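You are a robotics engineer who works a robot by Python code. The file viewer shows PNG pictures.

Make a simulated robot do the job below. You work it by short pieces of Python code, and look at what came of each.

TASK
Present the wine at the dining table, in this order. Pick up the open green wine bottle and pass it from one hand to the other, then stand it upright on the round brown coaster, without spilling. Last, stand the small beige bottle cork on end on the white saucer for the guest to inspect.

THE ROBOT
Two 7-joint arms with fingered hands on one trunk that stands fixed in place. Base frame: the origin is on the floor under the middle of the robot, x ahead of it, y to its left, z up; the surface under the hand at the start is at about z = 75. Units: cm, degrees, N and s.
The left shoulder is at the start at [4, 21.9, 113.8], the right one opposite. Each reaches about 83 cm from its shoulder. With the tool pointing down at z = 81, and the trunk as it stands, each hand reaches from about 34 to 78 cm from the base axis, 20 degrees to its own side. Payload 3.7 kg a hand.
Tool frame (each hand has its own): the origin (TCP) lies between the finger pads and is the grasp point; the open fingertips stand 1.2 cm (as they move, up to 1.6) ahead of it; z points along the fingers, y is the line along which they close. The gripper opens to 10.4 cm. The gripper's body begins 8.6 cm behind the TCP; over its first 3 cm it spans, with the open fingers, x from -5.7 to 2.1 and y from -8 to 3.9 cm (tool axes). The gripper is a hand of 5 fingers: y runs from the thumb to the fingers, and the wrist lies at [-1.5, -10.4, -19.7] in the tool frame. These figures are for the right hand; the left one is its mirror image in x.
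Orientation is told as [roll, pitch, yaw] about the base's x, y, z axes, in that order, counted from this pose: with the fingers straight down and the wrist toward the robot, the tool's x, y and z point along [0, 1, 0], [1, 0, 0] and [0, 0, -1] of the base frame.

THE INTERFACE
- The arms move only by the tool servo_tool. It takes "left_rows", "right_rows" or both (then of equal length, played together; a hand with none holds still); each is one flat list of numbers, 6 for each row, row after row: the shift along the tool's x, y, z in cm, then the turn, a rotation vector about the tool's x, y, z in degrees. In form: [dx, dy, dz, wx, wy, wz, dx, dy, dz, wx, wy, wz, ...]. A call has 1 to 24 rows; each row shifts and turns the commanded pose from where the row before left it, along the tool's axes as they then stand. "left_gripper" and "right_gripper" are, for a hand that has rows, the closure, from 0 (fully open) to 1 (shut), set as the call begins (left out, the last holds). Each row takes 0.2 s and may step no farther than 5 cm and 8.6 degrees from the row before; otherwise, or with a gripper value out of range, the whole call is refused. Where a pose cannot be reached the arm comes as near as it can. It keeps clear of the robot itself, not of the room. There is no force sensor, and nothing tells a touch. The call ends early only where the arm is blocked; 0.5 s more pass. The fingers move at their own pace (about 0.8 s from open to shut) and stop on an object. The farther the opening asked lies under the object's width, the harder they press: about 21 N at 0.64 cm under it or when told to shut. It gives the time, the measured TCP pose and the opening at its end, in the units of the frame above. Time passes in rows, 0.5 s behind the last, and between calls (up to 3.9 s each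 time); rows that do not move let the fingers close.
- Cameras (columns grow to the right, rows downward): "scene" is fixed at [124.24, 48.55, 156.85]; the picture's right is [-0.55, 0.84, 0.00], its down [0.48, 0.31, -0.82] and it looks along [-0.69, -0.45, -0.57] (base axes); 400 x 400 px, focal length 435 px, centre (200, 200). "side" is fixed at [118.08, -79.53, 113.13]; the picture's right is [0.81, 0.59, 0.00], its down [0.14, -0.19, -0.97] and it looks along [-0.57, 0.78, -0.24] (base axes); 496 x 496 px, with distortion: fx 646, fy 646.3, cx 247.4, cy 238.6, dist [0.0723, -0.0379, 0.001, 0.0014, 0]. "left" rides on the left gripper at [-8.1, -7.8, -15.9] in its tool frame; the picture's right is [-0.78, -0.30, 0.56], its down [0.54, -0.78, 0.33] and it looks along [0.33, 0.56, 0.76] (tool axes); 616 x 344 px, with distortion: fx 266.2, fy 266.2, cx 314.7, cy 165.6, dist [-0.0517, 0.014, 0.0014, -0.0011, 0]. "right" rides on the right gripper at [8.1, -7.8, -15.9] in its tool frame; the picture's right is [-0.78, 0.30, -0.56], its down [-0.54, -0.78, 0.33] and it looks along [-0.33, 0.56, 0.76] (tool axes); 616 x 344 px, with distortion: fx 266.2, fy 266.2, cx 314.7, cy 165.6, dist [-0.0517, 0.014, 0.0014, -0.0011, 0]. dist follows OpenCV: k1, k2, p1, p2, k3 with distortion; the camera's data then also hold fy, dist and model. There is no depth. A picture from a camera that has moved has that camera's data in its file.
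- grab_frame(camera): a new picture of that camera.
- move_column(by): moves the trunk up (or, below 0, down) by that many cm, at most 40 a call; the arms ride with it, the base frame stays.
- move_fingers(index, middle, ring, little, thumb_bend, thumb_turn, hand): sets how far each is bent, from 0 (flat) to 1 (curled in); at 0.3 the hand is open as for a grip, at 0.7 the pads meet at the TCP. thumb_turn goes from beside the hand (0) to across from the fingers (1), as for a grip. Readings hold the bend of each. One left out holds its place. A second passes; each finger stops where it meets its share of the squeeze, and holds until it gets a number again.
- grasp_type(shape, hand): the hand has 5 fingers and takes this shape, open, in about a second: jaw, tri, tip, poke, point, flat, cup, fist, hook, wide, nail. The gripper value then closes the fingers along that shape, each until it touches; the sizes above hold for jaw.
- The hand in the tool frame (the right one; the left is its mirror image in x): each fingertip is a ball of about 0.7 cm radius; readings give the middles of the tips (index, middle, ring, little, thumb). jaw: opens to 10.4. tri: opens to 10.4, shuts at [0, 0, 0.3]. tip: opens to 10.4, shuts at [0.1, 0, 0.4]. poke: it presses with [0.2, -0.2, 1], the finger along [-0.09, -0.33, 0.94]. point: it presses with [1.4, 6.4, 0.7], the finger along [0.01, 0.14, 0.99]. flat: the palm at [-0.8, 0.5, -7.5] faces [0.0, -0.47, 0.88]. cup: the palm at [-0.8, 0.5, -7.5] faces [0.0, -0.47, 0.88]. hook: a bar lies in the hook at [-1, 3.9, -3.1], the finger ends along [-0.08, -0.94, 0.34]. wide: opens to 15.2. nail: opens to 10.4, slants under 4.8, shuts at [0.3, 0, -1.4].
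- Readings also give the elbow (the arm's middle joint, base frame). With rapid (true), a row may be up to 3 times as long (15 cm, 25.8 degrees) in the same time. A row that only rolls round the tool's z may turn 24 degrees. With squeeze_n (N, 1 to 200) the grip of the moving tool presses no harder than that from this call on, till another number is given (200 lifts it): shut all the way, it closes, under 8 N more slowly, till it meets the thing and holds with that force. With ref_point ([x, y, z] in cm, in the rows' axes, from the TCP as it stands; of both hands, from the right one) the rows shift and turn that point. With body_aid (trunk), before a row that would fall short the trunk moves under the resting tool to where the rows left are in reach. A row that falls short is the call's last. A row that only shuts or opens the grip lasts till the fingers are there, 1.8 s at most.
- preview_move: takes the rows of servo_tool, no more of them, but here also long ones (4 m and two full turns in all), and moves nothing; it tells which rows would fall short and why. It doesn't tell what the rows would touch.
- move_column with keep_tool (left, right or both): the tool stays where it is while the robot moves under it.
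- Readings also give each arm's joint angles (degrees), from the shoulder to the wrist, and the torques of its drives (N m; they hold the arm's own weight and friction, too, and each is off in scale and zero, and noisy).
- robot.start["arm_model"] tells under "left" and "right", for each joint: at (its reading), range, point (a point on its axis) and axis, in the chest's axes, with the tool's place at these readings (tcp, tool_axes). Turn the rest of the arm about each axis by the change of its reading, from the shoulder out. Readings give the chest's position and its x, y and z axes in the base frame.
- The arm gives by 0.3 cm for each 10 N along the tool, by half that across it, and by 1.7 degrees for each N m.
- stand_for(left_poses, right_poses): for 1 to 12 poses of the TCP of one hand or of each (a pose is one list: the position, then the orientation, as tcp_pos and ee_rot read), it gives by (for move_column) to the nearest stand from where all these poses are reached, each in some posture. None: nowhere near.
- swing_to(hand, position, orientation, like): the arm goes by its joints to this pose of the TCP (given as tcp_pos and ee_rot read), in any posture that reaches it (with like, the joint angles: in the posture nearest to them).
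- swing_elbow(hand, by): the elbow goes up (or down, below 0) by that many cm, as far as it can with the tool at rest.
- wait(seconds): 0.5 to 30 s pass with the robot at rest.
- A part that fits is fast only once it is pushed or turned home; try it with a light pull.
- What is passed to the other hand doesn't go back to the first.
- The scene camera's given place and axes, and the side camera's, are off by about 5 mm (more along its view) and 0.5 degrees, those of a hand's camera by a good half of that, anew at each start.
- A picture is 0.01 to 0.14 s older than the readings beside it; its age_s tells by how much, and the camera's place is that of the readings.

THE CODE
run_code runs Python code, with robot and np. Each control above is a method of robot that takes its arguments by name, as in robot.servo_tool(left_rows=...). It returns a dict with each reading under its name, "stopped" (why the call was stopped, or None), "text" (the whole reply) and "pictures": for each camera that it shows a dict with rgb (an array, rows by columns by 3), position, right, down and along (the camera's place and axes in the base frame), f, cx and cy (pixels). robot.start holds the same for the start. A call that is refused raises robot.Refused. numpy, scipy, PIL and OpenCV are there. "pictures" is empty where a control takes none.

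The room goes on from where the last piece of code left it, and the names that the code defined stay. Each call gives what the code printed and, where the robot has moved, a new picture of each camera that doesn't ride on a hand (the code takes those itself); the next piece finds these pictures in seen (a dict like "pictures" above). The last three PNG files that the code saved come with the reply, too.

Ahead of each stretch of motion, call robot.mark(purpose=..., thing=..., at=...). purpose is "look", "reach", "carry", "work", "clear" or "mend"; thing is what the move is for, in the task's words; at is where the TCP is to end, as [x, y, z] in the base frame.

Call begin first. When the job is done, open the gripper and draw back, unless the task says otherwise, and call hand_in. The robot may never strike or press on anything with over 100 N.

Request:
begin()

```text
The code runs in /workdir/runs/start0.
t: 0.0
left_tcp_pos: [50.42, 30.65, 102.91]
left_ee_rot: [-0.1, 0.1, 0.1]
left_width: 10.37
left_shape: jaw
left_bend: [0.3, 0.3, 0.3, 0.3, 0.3, 0.97]
left_fingertips: [[-0.56, 5.83, 0.32], [1.19, 5.87, 0.35], [2.83, 6.03, 0.0], [4.25, 5.68, -1.89], [0.01, -5.94, 0.17]]
left_joint angles: [63.4, 57.7, -36.9, 110.2, 61.0, -94.1, 36.5]
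left_joint torques: [11.94, 3.27, 6.05, 1.36, -0.45, 0.63, 0.0]
left_elbow: [20.9, 48.07, 106.85]
right_tcp_pos: [58.99, -6.92, 107.75]
right_ee_rot: [-0.1, 0.1, 0.2]
right_width: 10.36
right_shape: jaw
right_bend: [0.3, 0.3, 0.3, 0.3, 0.3, 0.97]
right_fingertips: [[0.59, 5.81, 0.24], [-1.17, 5.92, 0.44], [-2.76, 5.87, 0.05], [-4.25, 5.72, -1.96], [0.02, -5.96, 0.18]]
right_joint angles: [90.4, 20.0, -63.8, 83.4, -125.5, 96.0, -126.6]
right_joint torques: [15.82, -1.11, 5.44, 0.46, -0.56, -0.7, 0.01]
right_elbow: [34.38, -31.23, 115.0]
trunk travel left (down, up): [-37.5, 9.6]
chest position: [0.34, 0.16, 113.75]
chest axes: [[1.0, 0.0004, -0.0025], [-0.0004, 1.0, -0.0012], [0.0025, 0.0012, 1.0]]
at 0 s; pictures: scene, side
```

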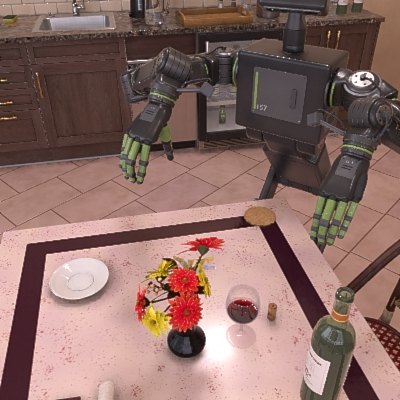

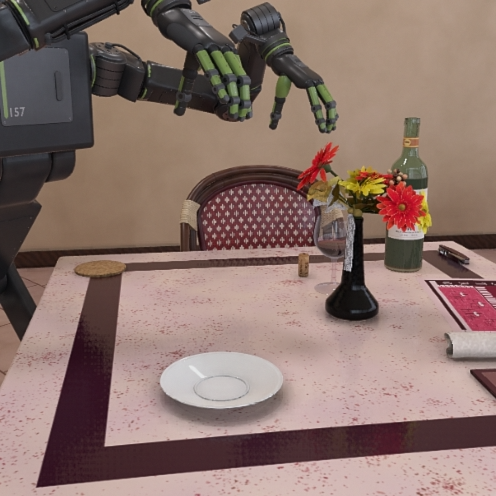

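```python
import numpy as np, cv2, json
from PIL import Image
print(robot.start.keys())
print(json.dumps(robot.start['arm_model'], default=lambda o: np.array(o).tolist()))
P={}
for c in ['scene','side','left','right']:
    r=robot.grab_frame(camera=c)
    P[c]=r['pictures'][c]
    print(c,{k:v for k,v in P[c].items() if k!='rgb'})
def save(im,name,s=1,box=None):
    if box: im=im[box[1]:box[3],box[0]:box[2]]
    Image.fromarray(cv2.resize(np.ascontiguousarray(im),None,fx=s,fy=s,interpolation=cv2.INTER_CUBIC)).save(name)
save(P['scene']['rgb'],'scene.png',3)
save(P['side']['rgb'],'side.png',2.5)
save(np.vstack([P['left']['rgb'],P['right']['rgb']]),'hands.png',2)
```

```text
dict_keys(['stopped', 'text', 't', 'left_tcp_pos', 'left_ee_rot', 'left_width', 'left_shape', 'left_bend', 'left_fingertips', 'left_joint angles', 'left_joint torques', 'left_elbow', 'right_tcp_pos', 'right_ee_rot', 'right_width', 'right_shape', 'right_bend', 'right_fingertips', 'right_joint angles', 'right_joint torques', 'right_elbow', 'trunk travel left (down, up)', 'chest position', 'chest axes', 'pictures', 'arm_model'])
{"left": {"at": [63.43, 57.71, -36.93, 110.22, 60.96, -94.1, 36.53], "range": [[-66.0, 170.0], [-23.0, 147.0], [-147.0, 147.0], [2.0, 144.0], [-164.0, 164.0], [-115.0, 115.0], [-172.0, 172.0]], "point": [[3.72, 14.93, 0.09], [3.72, 21.78, 0.09], [8.27, 29.83, -2.16], [20.51, 47.96, -6.44], [27.55, 43.76, -1.48], [39.4, 31.93, 9.3], [42.73, 31.94, 4.92]], "axis": [[0.0, -1.0, -0.0012], [0.4451, -0.0011, 0.8955], [-0.4783, -0.8456, 0.2368], [0.3376, -0.426, -0.8393], [-0.5954, 0.594, -0.541], [-0.4734, -0.8034, -0.3611], [-0.6049, -0.0014, 0.7963]], "slides": [false, false, false, false, false, false, false], "tcp": [49.92, 30.47, -10.39], "tool_axes": [[-0.0007, 1.0, 0.0013], [1.0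, 0.0007, 0.0039], [0.0039, 0.0013, -1.0]]}, "right": {"at": [90.4, 20.0, -63.79, 83.39, -125.47, 96.03, -126.63], "range": [[-66.0, 170.0], [-23.0, 147.0], [-147.0, 147.0], [2.0, 144.0], [-164.0, 164.0], [-115.0, 115.0], [-172.0, 172.0]], "point": [[3.72, -15.2, 0.05], [3.72, -22.05, 0.04], [12.66, -25.3, 0.12], [34.13, -31.21, 1.21], [39.75, -24.61, 5.28], [47.89, -8.73, 14.11], [51.22, -8.72, 9.73]], "axis": [[0.0, -1.0, -0.0012], [0.0096, 0.0012, -1.0], [0.9397, -0.342, 0.0086], [-0.1596, -0.4161, 0.8952], [0.4087, 0.7976, 0.4436], [-0.6393, 0.5971, -0.4846], [0.6049, 0.0013, -0.7963]], "slides": [false, false, false, false, false, false, false], "tcp": [58.41, -7.2, -5.57], "tool_axes": [[-0.0003, 1.0, 0.0013], [1.0, 0.0003, 0.0038], [0.0038, 0.0014, -1.0]]}}
scene {'position': array([124.24,  48.55, 156.85]), 'right': array([-0.5456,  0.8381,  0.    ]), 'down': array([ 0.4783,  0.3114, -0.8211]), 'along': array([-0.6882, -0.448 , -0.5707]), 'f': 434.7, 'cx': 200.0, 'cy': 200.0, 'age_s': 0.042}
side {'position': array([118.08, -79.53, 113.13]), 'right': array([0.8072, 0.5902, 0.    ]), 'down': array([ 0.142 , -0.1942, -0.9706]), 'along': array([-0.5729,  0.7835, -0.2405]), 'f': 646.0, 'cx': 247.4, 'cy': 238.6, 'fy': 646.3, 'dist': array([ 0.0723, -0.0379,  0.001 ,  0.0014,  0.    ]), 'model': 'radial', 'age_s': 0.035}
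left {'position': array([ 42.84,  22.58, 118.85]), 'right': array([-0.2962, -0.7776, -0.5546]), 'down': array([-0.778 ,  0.5332, -0.3322]), 'along': array([ 0.5541,  0.3332, -0.7629]), 'f': 266.2, 'cx': 314.7, 'cy': 165.6, 'fy': 266.2, 'dist': array([-0.0517,  0.014 ,  0.0014, -0.0011,  0.    ]), 'model': 'radial', 'age_s': 0.027}
right {'position': array([ 51.16,   1.22, 123.62]), 'right': array([ 0.2975, -0.7751,  0.5572]), 'down': array([-0.7771, -0.5357, -0.3303]), 'along': array([ 0.5545, -0.3348, -0.7618]), 'f': 266.2, 'cx': 314.7, 'cy': 165.6, 'fy': 266.2, 'dist': array([-0.0517,  0.014 ,  0.0014, -0.0011,  0.    ]), 'model': 'radial', 'age_s': 0.031}
at 0 s; pictures: scene.png, side.png, hands.png
```

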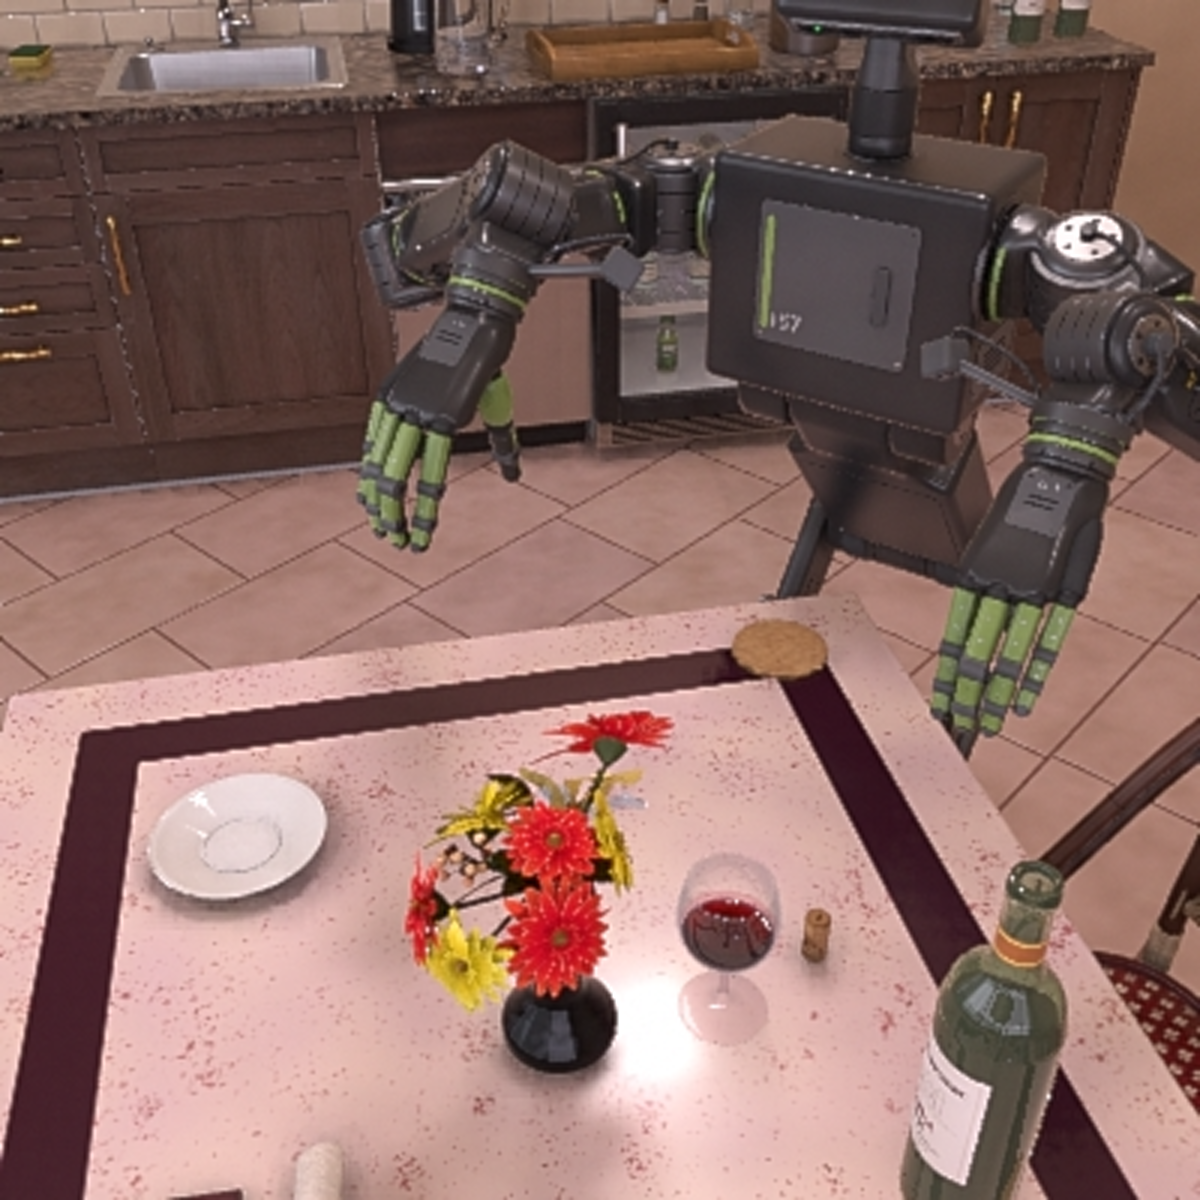

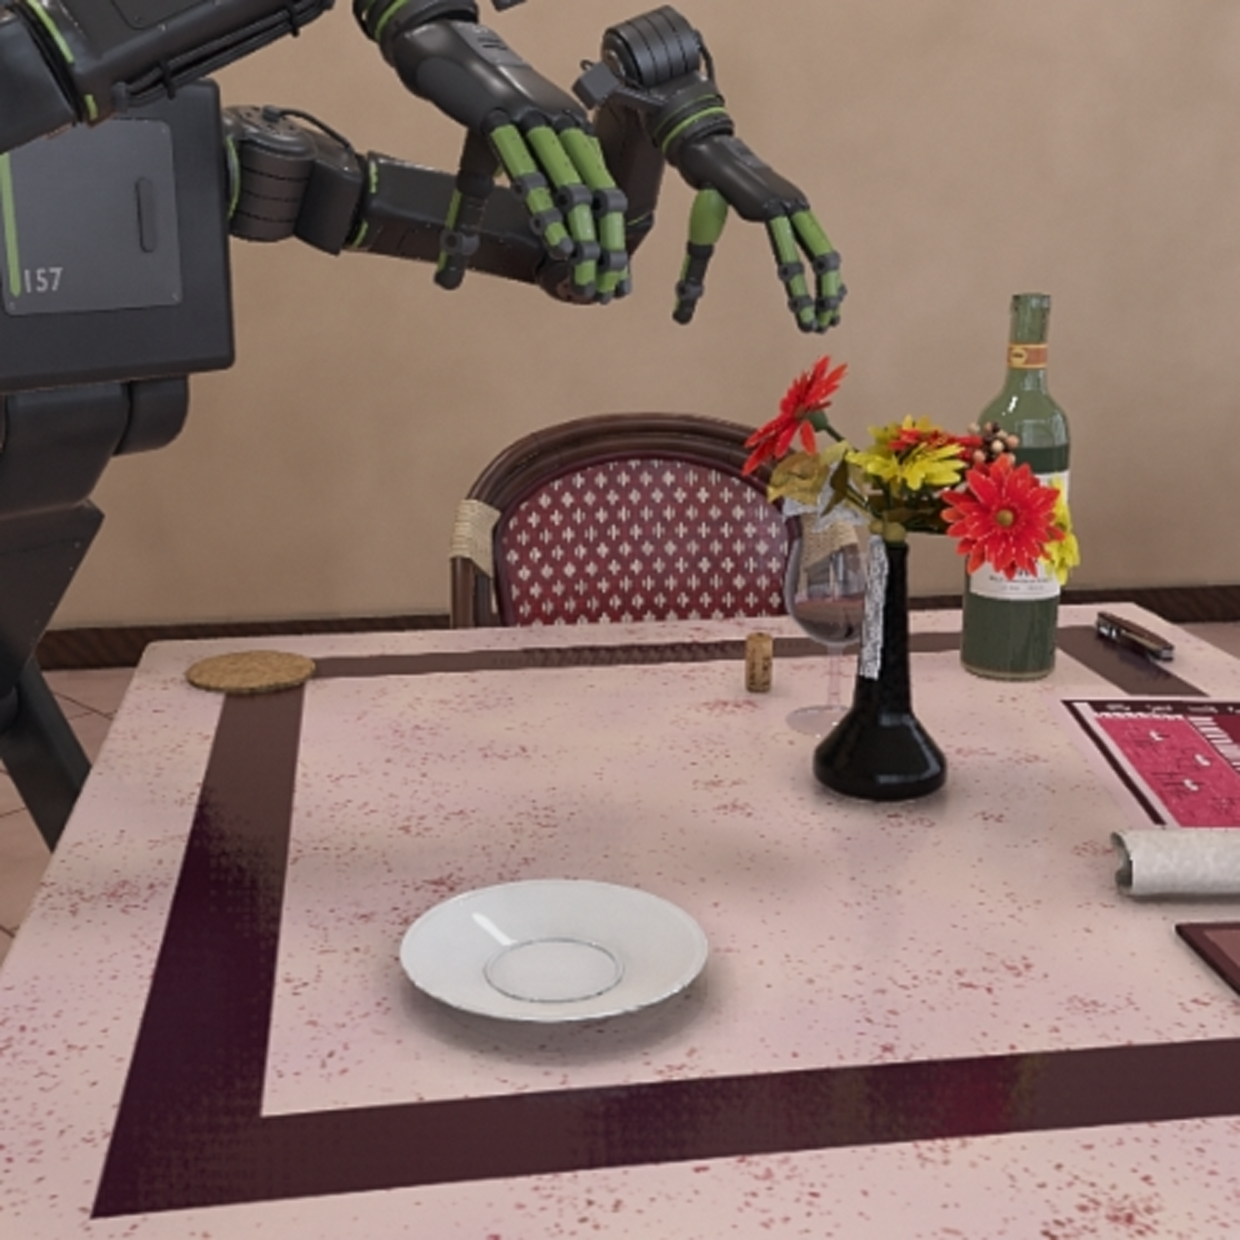

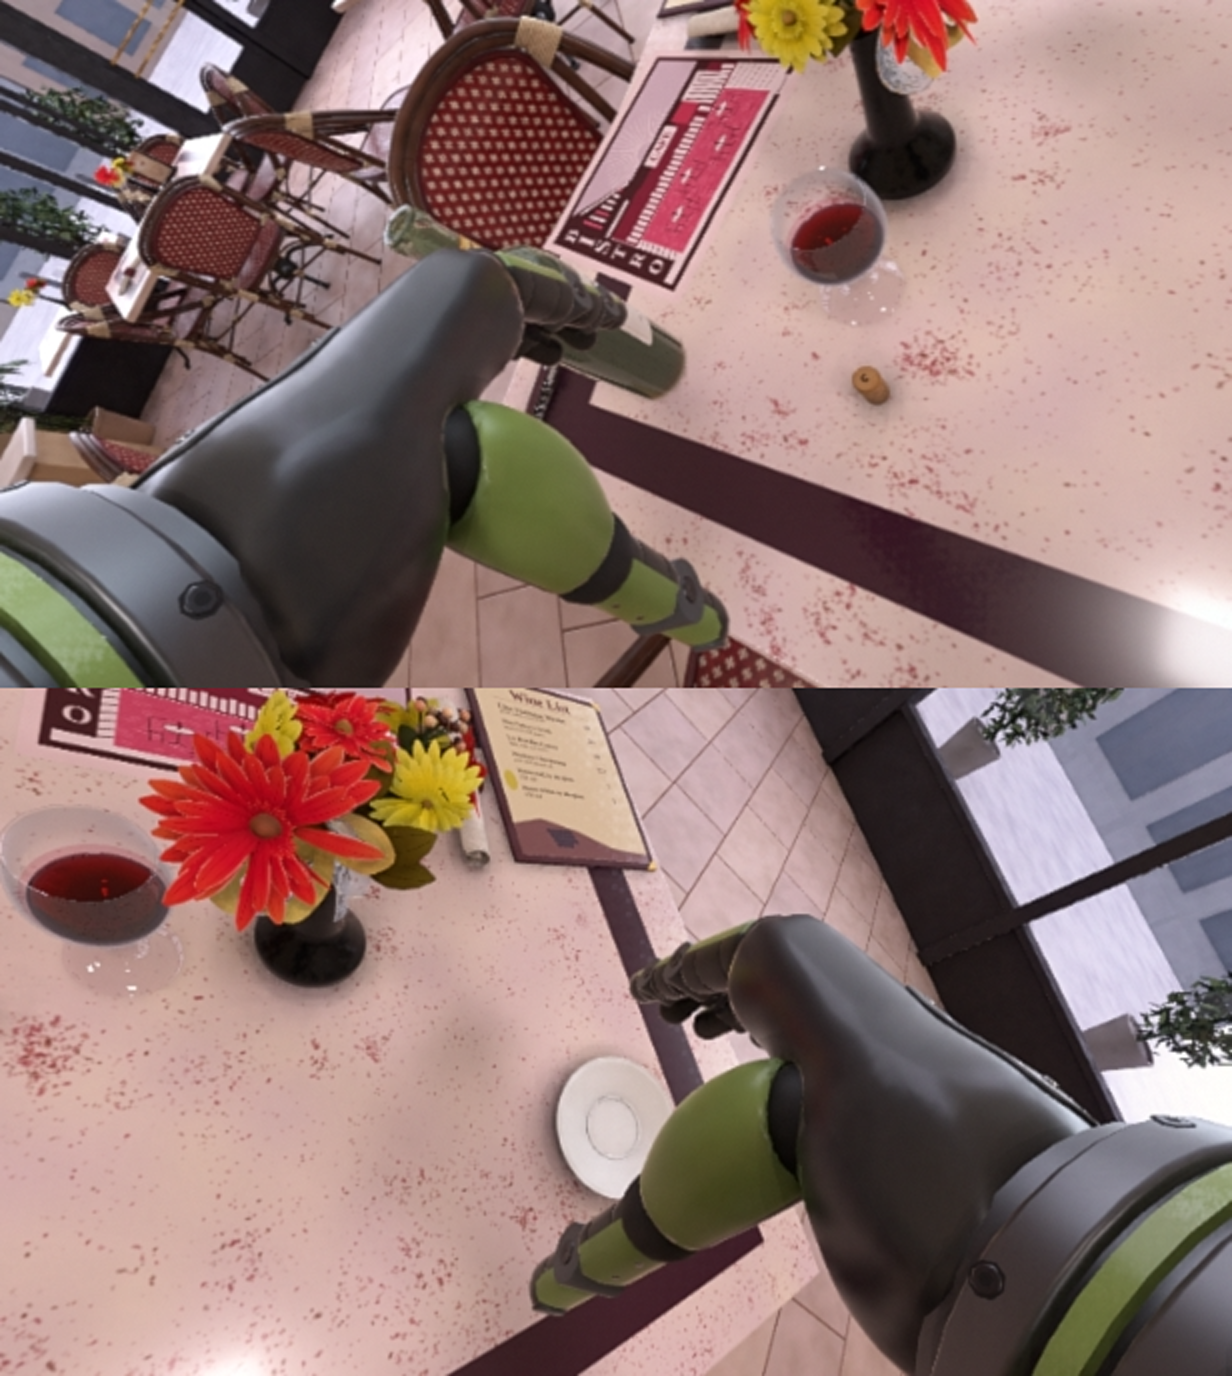

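```python
def ray(p,u,v):
    K=np.array([[p['f'],0,p['cx']],[0,p.get('fy',p['f']),p['cy']],[0,0,1.]])
    if 'dist' in p:
        x,y=cv2.undistortPoints(np.array([[[u,v]]],float),K,np.array(p['dist'],float))[0,0]
    else: x,y=(u-p['cx'])/p['f'],(v-p['cy'])/p['f']
    d=x*np.array(p['right'])+y*np.array(p['down'])+np.array(p['along'])
    return np.array(p['position'],float),d/np.linalg.norm(d)
def onz(p,u,v,z):
    o,d=ray(p,u,v); return o+d*(z-o[2])/d[2]
def tri(*obs):
    A=np.zeros((3,3));b=np.zeros(3);rs=[]
    for p,u,v in obs:
        o,d=ray(p,u,v);M=np.eye(3)-np.outer(d,d);A+=M;b+=M@o;rs.append((o,M))
    X=np.linalg.solve(A,b)
    return X.round(2),[round(float(np.linalg.norm(M@(X-o))),2) for o,M in rs]
def proj(p,X):
    X=np.atleast_2d(X)-p['position']
    c=np.stack([X@p['right'],X@p['down'],X@p['along']],1)
    K=np.array([[p['f'],0,p['cx']],[0,p.get('fy',p['f']),p['cy']],[0,0,1.]])
    return cv2.projectPoints(c.astype(float),np.zeros(3),np.zeros(3),K,np.array(p.get('dist',np.zeros(5)),float))[0][:,0]
def crop(p,box,s,step=10):
    im=p['rgb'] if isinstance(p,dict) else p
    x0,y0,x1,y1=box
    im=cv2.resize(np.ascontiguousarray(im[y0:y1,x0:x1]),None,fx=s,fy=s,interpolation=cv2.INTER_CUBIC)
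    for x in range(-(-x0//step)*step,x1,step):
        X=int((x-x0+.5)*s); cv2.line(im,(X,0),(X,8),(0,255,255),1); cv2.putText(im,str(x),(X-12,20),0,.38,(0,255,255),1)
    for y in range(-(-y0//step)*step,y1,step):
        Y=int((y-y0+.5)*s); cv2.line(im,(0,Y),(8,Y),(0,255,255),1); cv2.putText(im,str(y),(10,Y+4),0,.38,(0,255,255),1)
    return im
def sheet(ims,name):
    H=max(i.shape[0] for i in ims)
    Image.fromarray(np.hstack([np.pad(i,((0,H-i.shape[0]),(0,6),(0,0))) for i in ims])).save(name)
s,d,l,r=P['scene'],P['side'],P['left'],P['right']
print('cork top',tri((s,817/3-.5,917/3-.5),(d,759/2.5-.5,636/2.5-.5),(l,866/2-.5,378/2-.5)))
print('cork bot',tri((s,814/3-.5,954/3-.5),(d,758/2.5-.5,689/2.5-.5),(l,876/2-.5,393/2-.5)))
print('bottle top',tri((s,1035/3-.5,880/3-.5),(d,1031/2.5-.5,295/2.5-.5),(l,400/2-.5,227/2-.5)))
print('coaster',tri((s,780/3-.5,647/3-.5),(d,251/2.5-.5,669/2.5-.5)))
print('saucer',tri((s,241/3-.5,846/3-.5),(d,554/2.5-.5,969/2.5-.5),(r,611/2-.5,(1127-688)/2-.5)))
print('glass foot',tri((s,723/3-.5,1007/3-.5),(d,835/2.5-.5,718/2.5-.5),(l,860/2-.5,288/2-.5),(r,124/2-.5,(953-688)/2-.5)))
print('vase',tri((s,559/3-.5,1023/3-.5),(d,880/2.5-.5,765/2.5-.5),(l,902/2-.5,153/2-.5),(r,310/2-.5,(940-688)/2-.5)))
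print('inner corner',tri((s,139/3-.5,762/3-.5),(d,262/2.5-.5,1116/2.5-.5)))
print('outer corner',tri((s,81/3-.5,732/3-.5),(d,91/2.5-.5,1218/2.5-.5),(r,763/2-.5,(1241-688)/2-.5)))
print('red flower',tri((s,612/3-.5,730/3-.5),(d,797/2.5-.5,410/2.5-.5),(r,265/2-.5,(825-688)/2-.5)))
for n,(u,v) in dict(c1=(855,594),c2=(10,697),e=(1200,1160)).items(): print(n,onz(s,u/3,v/3,75))
print('chair top',onz(s,400,245,88))
sheet([crop(s,(290,275,370,400),7),crop(d,(370,105,450,280),6)],'a.png')
sheet([crop(s,(220,275,290,355),8),crop(d,(285,235,325,290),10),crop(l,(415,170,455,215),10)],'b.png')
sheet([crop(s,(235,195,285,235),10),crop(d,(65,250,135,290),10)],'c.png')
```

```text
cork top (array([56.29, 24.2 , 79.47]), [1.15, 1.01, 0.43])
cork bot (array([56.26, 24.33, 75.2 ]), [1.15, 1.0, 0.46])
bottle top (array([ 69.53,  40.86, 104.76]), [0.9, 1.08, 0.44])
coaster (array([21.19,  3.98, 75.46]), [1.12, 1.12])
saucer (array([ 72.96, -22.08,  75.54]), [0.99, 0.97, 0.19])
glass foot (array([64.9 , 20.66, 75.34]), [1.16, 1.03, 0.4, 0.41])
vase (array([73.29, 11.43, 76.26]), [1.26, 1.0, 0.47, 0.21])
inner corner (array([ 70.07, -38.55,  74.79]), [0.81, 0.81])
outer corner (array([ 70.34, -46.96,  74.9 ]), [0.9, 0.91, 0.3])
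red flower (array([66.25, 11.39, 99.16]), [0.79, 0.76, 0.34])
c1 [ 9.15990719  7.32297769 75.        ]
c2 [ 71.6683656  -55.61421991  75.        ]
e [59.18547952 54.87244424 75.        ]
chair top [30.81838979 45.38263631 88.        ]
at 0 s; pictures: a.png, b.png, c.png
```

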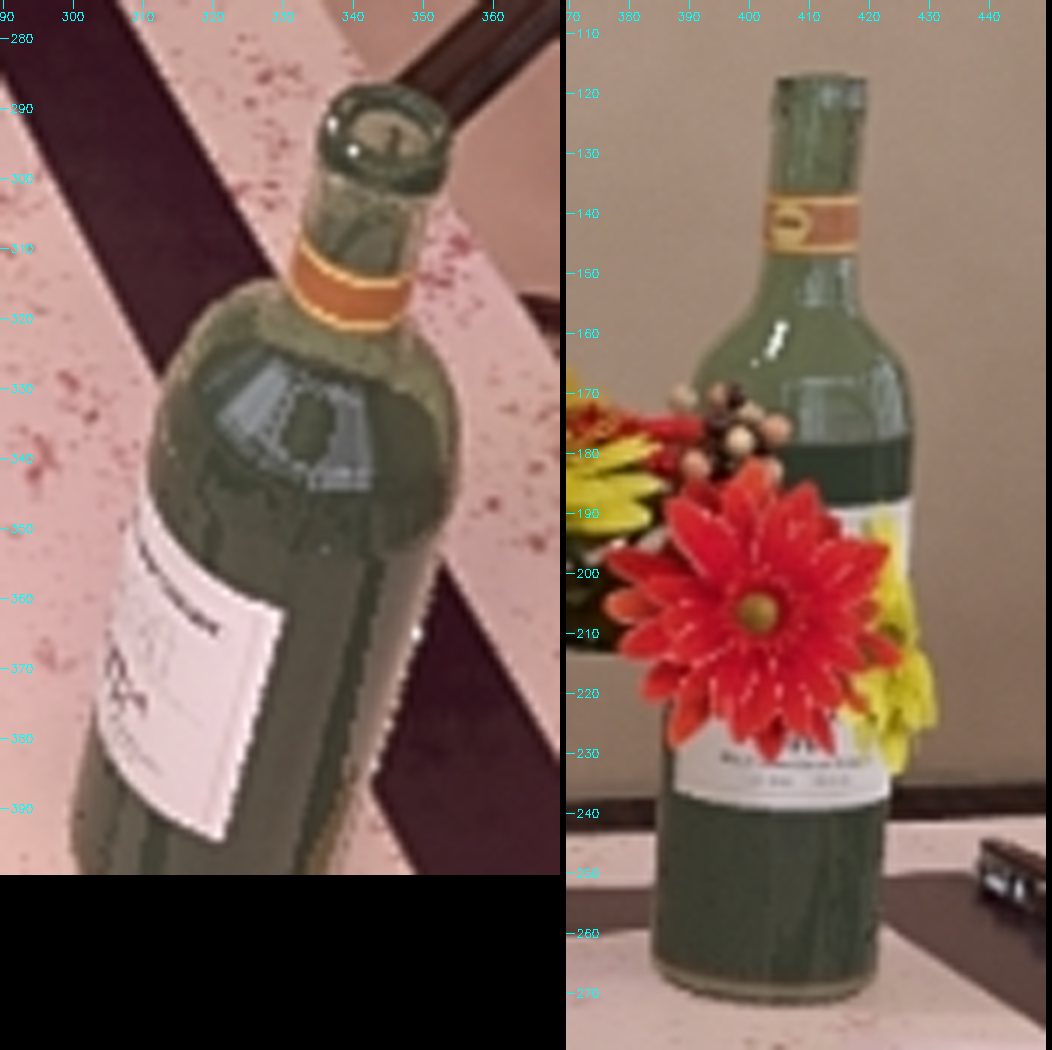

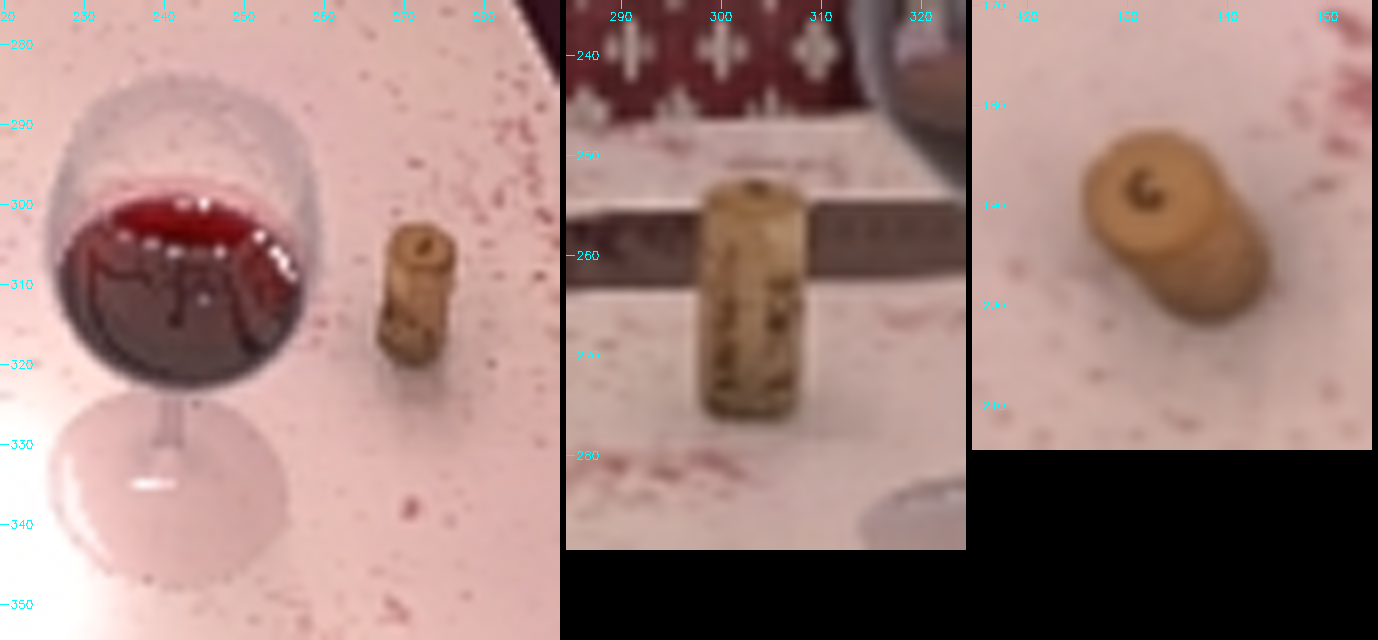

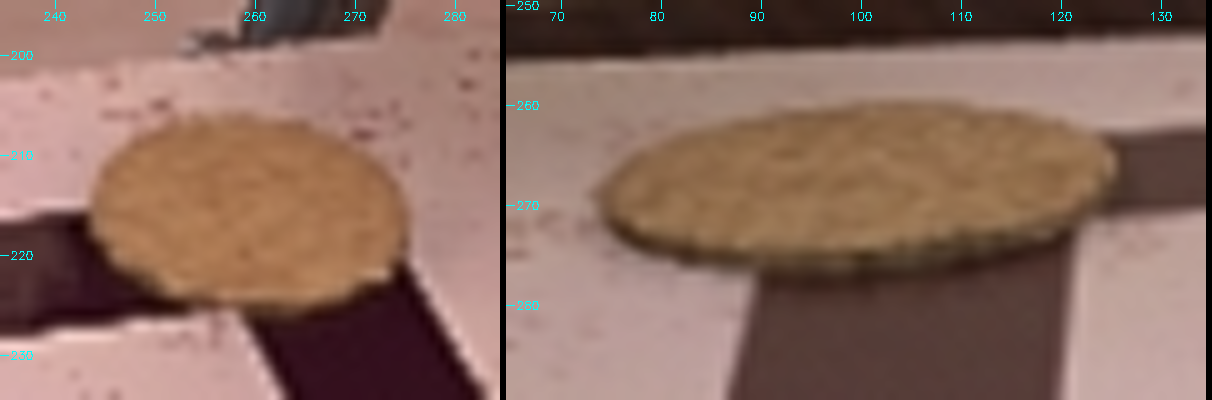

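```python
from scipy.spatial.transform import Rotation as Rot
R0=np.array([[0,1,0],[1,0,0],[0,0,-1.]]).T
def Rof(e): return Rot.from_euler('xyz',e,degrees=True).as_matrix()@R0
def eul(R): return Rot.from_matrix(R@R0.T).as_euler('xyz',degrees=True)
def pose(st,h): return np.array(st[h+'_tcp_pos'],float),Rof(st[h+'_ee_rot'])
def tips(st,h):
    p,R=pose(st,h); return p+np.array(st[h+'_fingertips'])@R.T
def cropm(p,box,s,pts,step=10):
    im=crop(p,box,s,step)
    for u,v in proj(p,np.array(pts,float)):
        cv2.circle(im,(int((u-box[0]+.5)*s),int((v-box[1]+.5)*s)),3,(255,0,255),-1)
    return im
st=robot.start
T=np.vstack([tips(st,'left'),tips(st,'right')])
print(T.round(2)); print(proj(s,T).round(1)); print(proj(d,T).round(1))
sheet([cropm(s,(110,130,185,195),10,T),cropm(s,(300,205,365,260),10,T)],'a.png')
sheet([cropm(d,(165,80,260,135),8,T),cropm(d,(260,95,345,145),8,T)],'b.png')
sheet([cropm(l,(250,120,380,340),5,T[:5]),cropm(r,(250,120,380,340),5,T[5:])],'c.png')
```

```text
[[ 56.25  30.1  102.58]
 [ 56.29  31.85 102.55]
 [ 56.45  33.49 102.89]
 [ 56.1   34.91 104.78]
 [ 44.48  30.65 102.75]
 [ 64.8   -6.31 107.5 ]
 [ 64.91  -8.07 107.3 ]
 [ 64.87  -9.66 107.69]
 [ 64.73 -11.15 109.71]
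 [ 53.03  -6.92 107.58]]
[[309.3 231.8]
 [317.7 235.1]
 [325.8 237.1]
 [335.3 231.1]
 [332.2 203.2]
 [137.1 176.8]
 [130.6 175.5]
 [125.  171.8]
 [119.3 161.7]
 [167.4 153.6]]
[[324.8 134.9]
 [329.5 134.4]
 [334.4 132. ]
 [336.7 121.7]
 [275.2 131. ]
 [248.9 120.2]
 [242.  122.4]
 [234.6 120. ]
 [226.8 104.9]
 [182.  116.8]]
at 0 s; pictures: a.png, b.png, c.png
```

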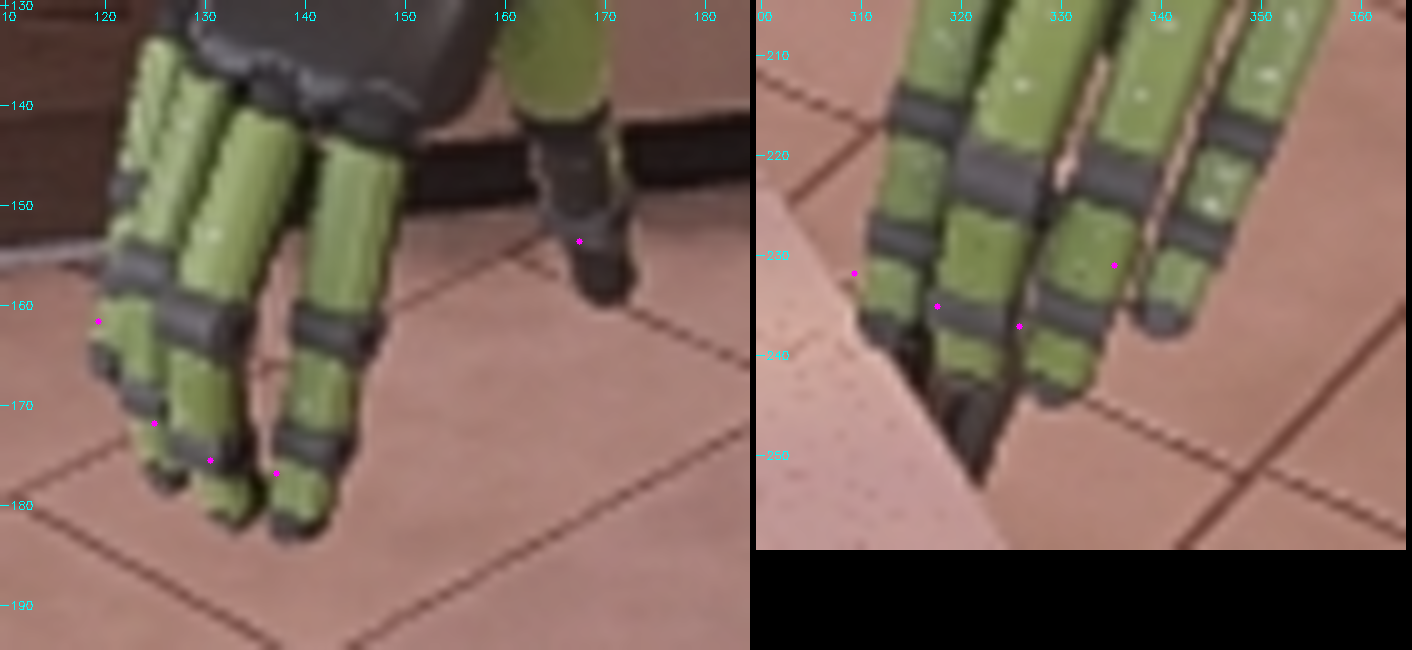

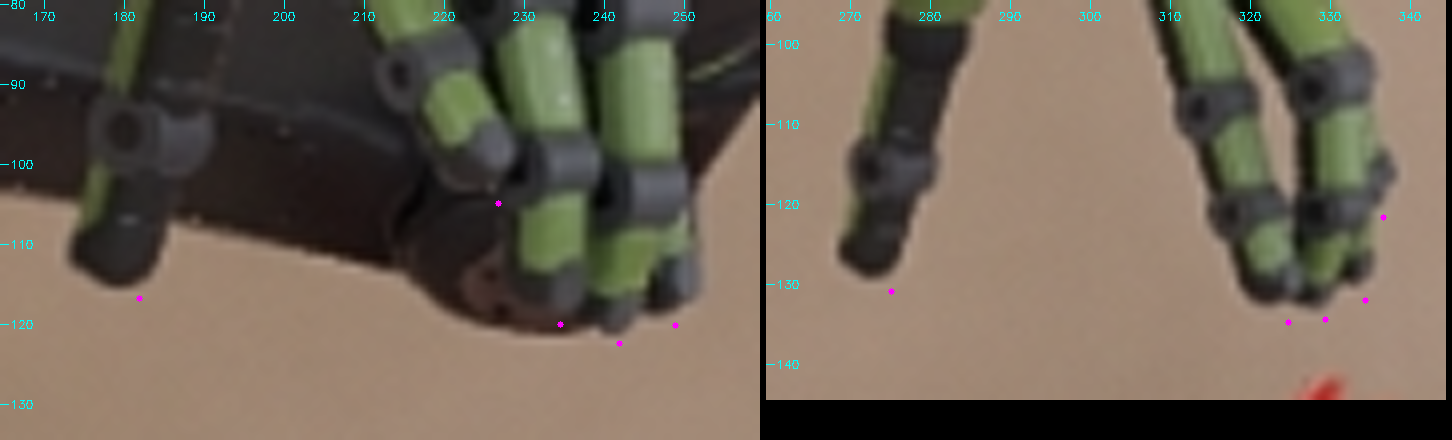

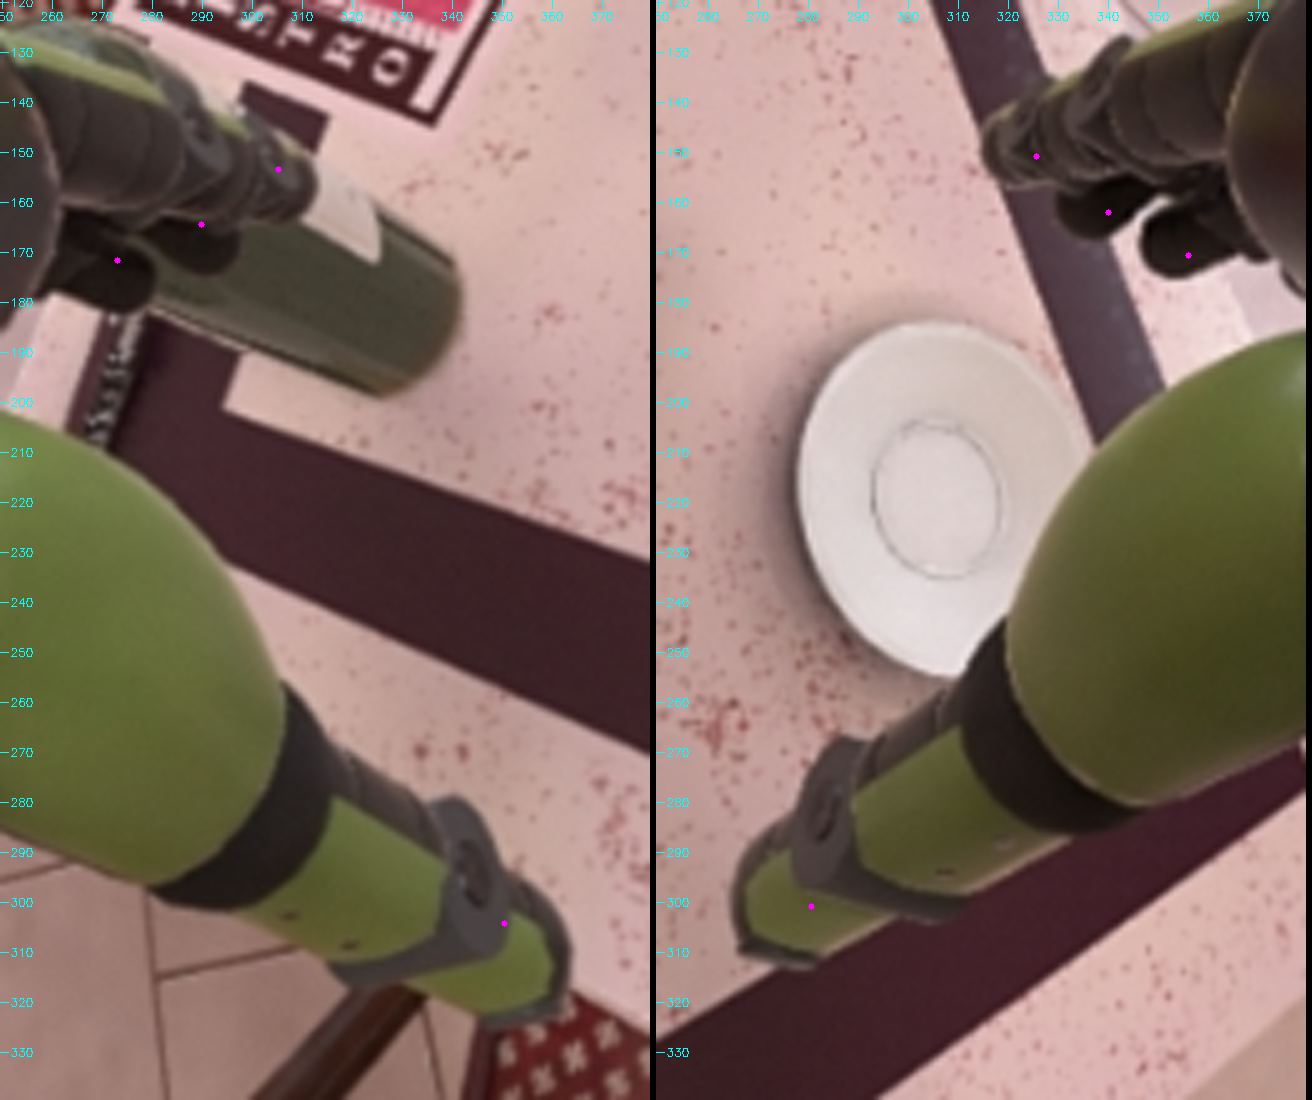

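```python
from scipy.optimize import least_squares
cams=['scene','side','left','right']
def corr(p,c):
    A=np.stack([p['right'],p['down'],p['along']],1)
    U,_,Vt=np.linalg.svd(A);A=U@Vt
    B=A@Rot.from_rotvec(np.radians(c[3:])).as_matrix()
    q=dict(p);q['position']=np.array(p['position'])+A@c[:3];q['right'],q['down'],q['along']=B.T
    return q
S=lambda u,v:(P['scene'],'scene',u/3-.5,v/3-.5)
D=lambda u,v:(P['side'],'side',u/2.5-.5,v/2.5-.5)
L=lambda u,v:(P['left'],'left',u/2-.5,v/2-.5)
Rr=lambda u,v:(P['right'],'right',u/2-.5,(v-688)/2-.5)
O=lambda c,u,v:(P[c],c,u,v)
free={
'corktop':[O('scene',272.1,305.4),O('side',303.3,253.6),O('left',432.8,188.6)],
'corkbot':[O('scene',270.8,317),O('side',302.7,275.2),O('left',437.8,196.2)],
'bottop':[O('scene',344.7,293.2),O('side',412,117.5),L(400,227)],
'coaster':[O('scene',259.4,215.4),O('side',99.7,267)],
'saucer':[S(241,846),D(554,969),O('right',305.7,219.8)],
'glass':[O('scene',240.7,335.5),D(835,718),L(860,288),Rr(124,953)],
'ic':[S(139,762),D(262,1116)],
'oc':[S(81,732),D(91,1218),Rr(763,1241)],
'menu':[D(1060,700),O('left',336.6,145),Rr(38,744)],
'c1':[S(855,594),D(148,643)],
'ic2':[S(775,679),D(303,680)],
}
known=[(T[0],O('scene',313.3,236.3)),(T[2],O('scene',329.5,242)),(T[3],O('scene',340.3,235.5)),(T[5],O('scene',139.5,180.6)),(T[6],O('scene',132.3,179.6)),(T[9],O('scene',169.8,157)),
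(T[0],O('side',322.3,128.7)),(T[4],O('side',272.6,125.5)),(T[5],O('side',248,114)),(T[7],O('side',233.4,114.3)),(T[8],O('side',225,98.7)),(T[9],O('side',179,110.3)),
(T[1],O('left',290.5,166.5)),(T[2],O('left',273,174)),(T[6],O('right',337.5,160.2)),(T[7],O('right',354,167.6))]
zc={'corkbot':0,'ic':0,'oc':0,'c1':0,'ic2':0,'menu':0.1}
def BA(free,known,zc):
    names=list(free)
    X0=np.array([tri(*[(o[0],o[2],o[3]) for o in free[n]])[0] for n in names])
    def f(x):
        C=dict(zip(cams,x[:24].reshape(4,6)));X=x[25:].reshape(-1,3);res=[]
        for c in cams:
            sg=[.5,.5,.8,.5,.5,.5] if c in('scene','side') else [.3]*6
            res+=list(C[c]/sg)
        for n,Xi in zip(names,X):
            for p,c,u,v in free[n]: res+=list((proj(corr(p,C[c]),Xi)[0]-[u,v])/0.7)
            if n in zc: res.append((Xi[2]-x[24]-zc[n])/.1)
        for Xi,(p,c,u,v) in known: res+=list((proj(corr(p,C[c]),Xi)[0]-[u,v])/(1.0 if c in('scene','side') else 2))
        res.append((x[24]-75)/.5)
        return np.array(res)
    o=least_squares(f,np.r_[np.zeros(24),75,X0.ravel()],loss='soft_l1')
    print('cost',o.cost,len(o.fun),'table',o.x[24]); print(o.x[:24].reshape(4,6).round(2))
    X=dict(zip(names,o.x[25:].reshape(-1,3)))
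    for n in names: print(n,X[n].round(2))
    print(np.abs(o.fun).max())
    return dict(zip(cams,o.x[:24].reshape(4,6))),X
CC,X=BA(free,known,zc)
s,d,l,r=[corr(P[c],CC[c]) for c in cams]
def circ(c,rad,n=40): 
    a=np.linspace(0,2*np.pi,n,endpoint=False); return np.c_[c[0]+rad*np.cos(a),c[1]+rad*np.sin(a),np.full(n,c[2])]
b=X['bottop']
pts=np.vstack([circ([b[0],b[1],z],rr,16) for z,rr in[(75,3.7),(85,3.7),(94,3.7),(99,1.45),(b[2],1.5)]])
sheet([cropm(s,(290,275,370,400),7,pts),cropm(d,(370,105,450,280),6,pts)],'a.png')
sheet([cropm(l,(180,90,360,220),6,pts)],'b.png')
pts=circ(X['coaster'],5)
sheet([cropm(s,(235,195,285,235),10,pts),cropm(d,(65,250,135,290),10,pts)],'c.png')
```

```text
cost 8.889607762758137 123 table 74.9573754834533
[[-0.03 -0.01  0.85  0.54 -0.32 -0.05]
 [-0.11  0.36 -0.07 -0.33  0.24  0.04]
 [-0.02 -0.17 -0.05  0.08 -0.01  0.16]
 [ 0.12  0.11 -0.3  -0.17  0.07  0.1 ]]
corktop [56.42 23.68 79.35]
corkbot [56.38 23.76 75.  ]
bottop [ 69.67  40.39 104.59]
coaster [21.74  3.11 75.59]
saucer [ 72.85 -22.78  75.54]
glass [64.93 20.25 75.25]
ic [ 70.24 -39.24  74.98]
oc [ 70.22 -47.59  74.98]
menu [76.1  35.18 75.02]
c1 [ 6.87  4.93 74.9 ]
ic2 [25.93  4.77 74.96]
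1.342132570205357
at 0 s; pictures: a.png, b.png, c.png
```

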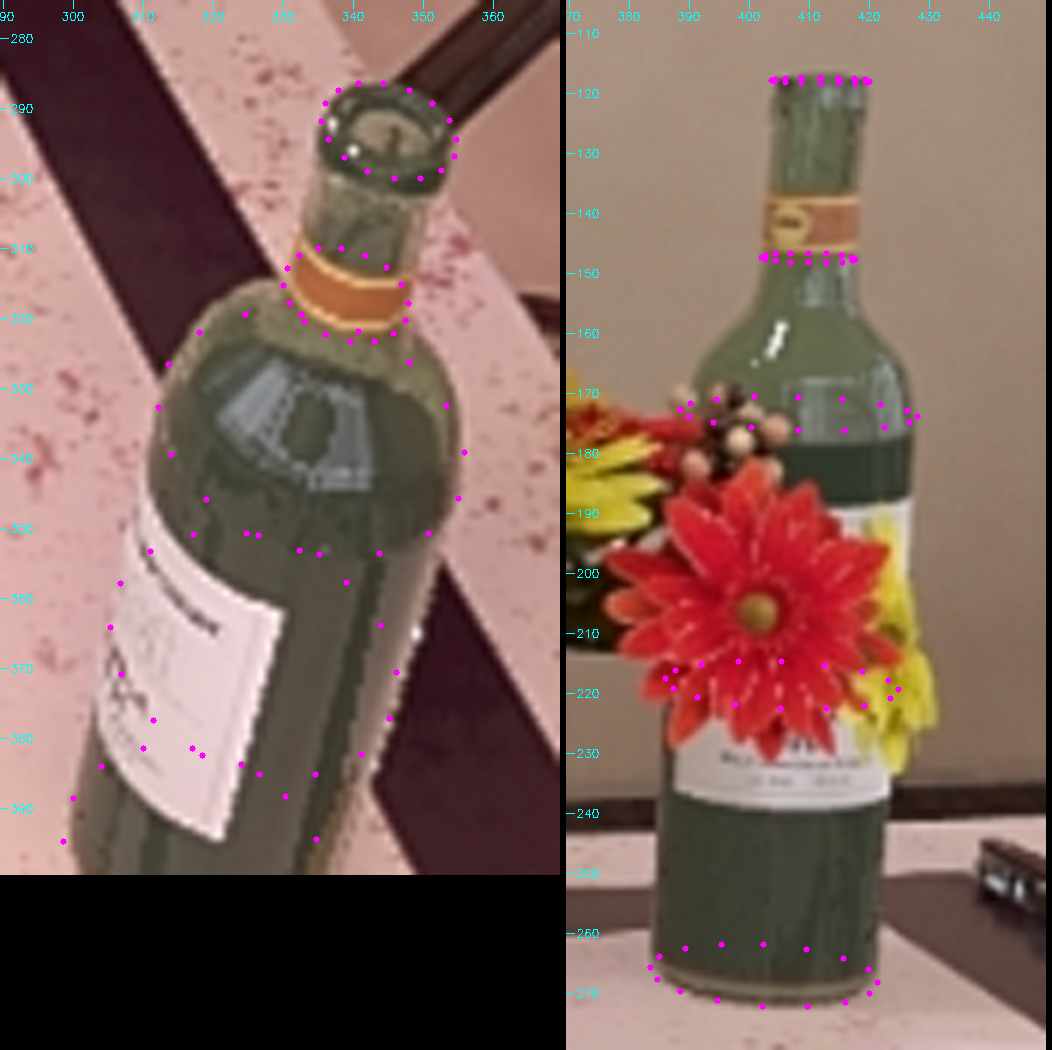

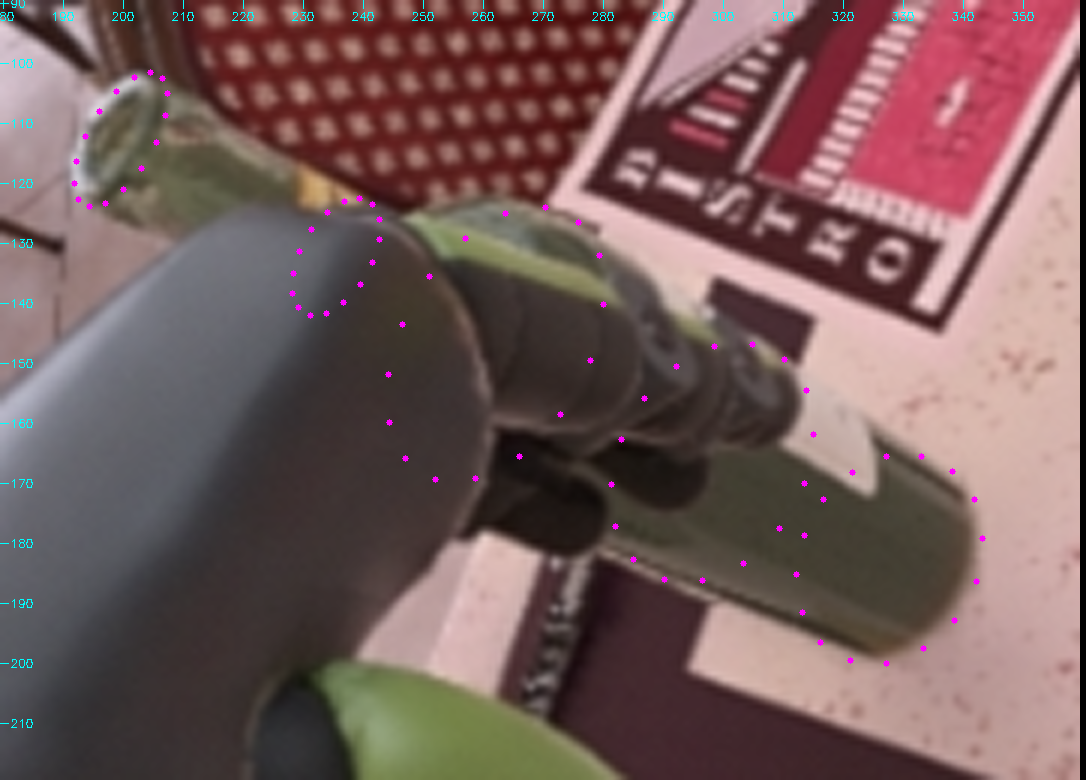

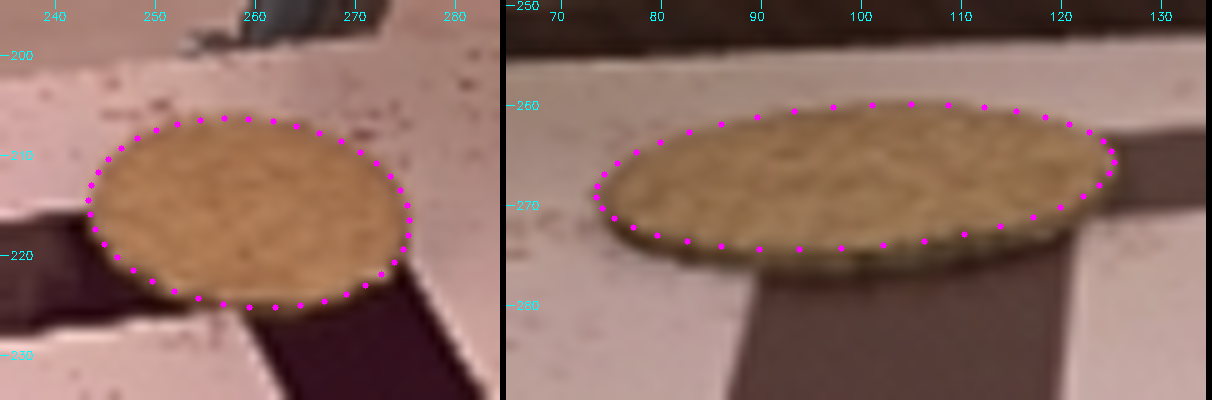

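```python
pl,Rl=pose(st,'left');pr,Rr_=pose(st,'right')
def ortho(p,pos,R,x0,yr=(-16,10),zr=(-26,4),k=28):
    ys=np.arange(yr[0],yr[1],1/k);zs=np.arange(zr[0],zr[1],1/k)
    Y,Z=np.meshgrid(ys,zs);Xw=pos+np.c_[np.full(Y.size,x0),Y.ravel(),Z.ravel()]@R.T
    uv=np.vstack([proj(p,Xw[i:i+100000]) for i in range(0,len(Xw),100000)]).astype(np.float32).reshape(*Y.shape,2)
    im=cv2.remap(np.ascontiguousarray(p['rgb']),uv[...,0],uv[...,1],cv2.INTER_CUBIC)
    im=(255*(im/255.)**.7).astype(np.uint8)
    for y in range(yr[0],yr[1],2):
        for z in range(zr[0],zr[1],2):
            cv2.circle(im,(int((y-yr[0])*k),int((z-zr[0])*k)),2,(0,255,255) if y and z else (255,0,0),-1)
        cv2.putText(im,str(y),(int((y-yr[0])*k)-8,14),0,.4,(0,255,255),1)
    for z in range(zr[0],zr[1],2): cv2.putText(im,str(z),(4,int((z-zr[0])*k)+4),0,.4,(0,255,255),1)
    return im
sheet([ortho(d,pl,Rl,-0.5),ortho(d,pr,Rr_,-1.0)],'a.png')
sheet([crop(s,(220,20,400,215),5,20),crop(d,(0,20,130,340),3,20)],'b.png')
f=lambda *o:tri(*[(dict(scene=s,side=d,left=l,right=r)[c],u,v) for _,c,u,v in o])
print('chest front-left-bottom',f(S(965,425),D(233,368)))
print('chest front-left-top',f(S(990,197),D(218,82)))
print('red flower',f(S(612,730),D(797,410),Rr(265,825)))
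print('red flower2',f(S(422,905),D(1005,517)))
print('vase',f(S(559,1023),D(880,765),L(902,153),Rr(310,940)))
print('glass rim',f(S(729,885),L(822,205),Rr(72,855)))
print('yellow',f(S(485,812),D(905,465),Rr(425,790)))
print('chair wrap',f(S(1205,895),D(475,530)))
for z in (75,80,85,90): print(z,onz(d,640/2.5,413/2.5,z),onz(s,1200/3,735/3,z))
```

```text
chest front-left-bottom (array([ 8.06, 14.55, 98.08]), [0.64, 0.64])
chest front-left-top (array([  9.69,  13.75, 121.08]), [0.26, 0.26])
red flower (array([66.29, 11.04, 99.04]), [0.18, 0.18, 0.04])
red flower2 (array([82.33,  7.22, 94.41]), [0.04, 0.04])
vase (array([73.32, 11.  , 76.17]), [0.15, 0.06, 0.2, 0.14])
glass rim (array([64.73, 20.03, 88.41]), [0.23, 0.3, 0.4])
yellow (array([75.83,  7.45, 97.03]), [0.26, 0.3, 0.2])
chair wrap (array([17.52, 44.99, 72.75]), [9.06, 9.06])
75 [-41.37985104 146.5897545   75.        ] [11.70122698 43.21378729 75.        ]
80 [-20.28706501 116.65558377  80.        ] [18.5807004  43.51669656 80.        ]
85 [ 0.80572101 86.72141304 85.        ] [25.46017382 43.81960583 85.        ]
90 [21.89850703 56.78724231 90.        ] [32.33964724 44.12251511 90.        ]
at 0 s; pictures: a.png, b.png
```

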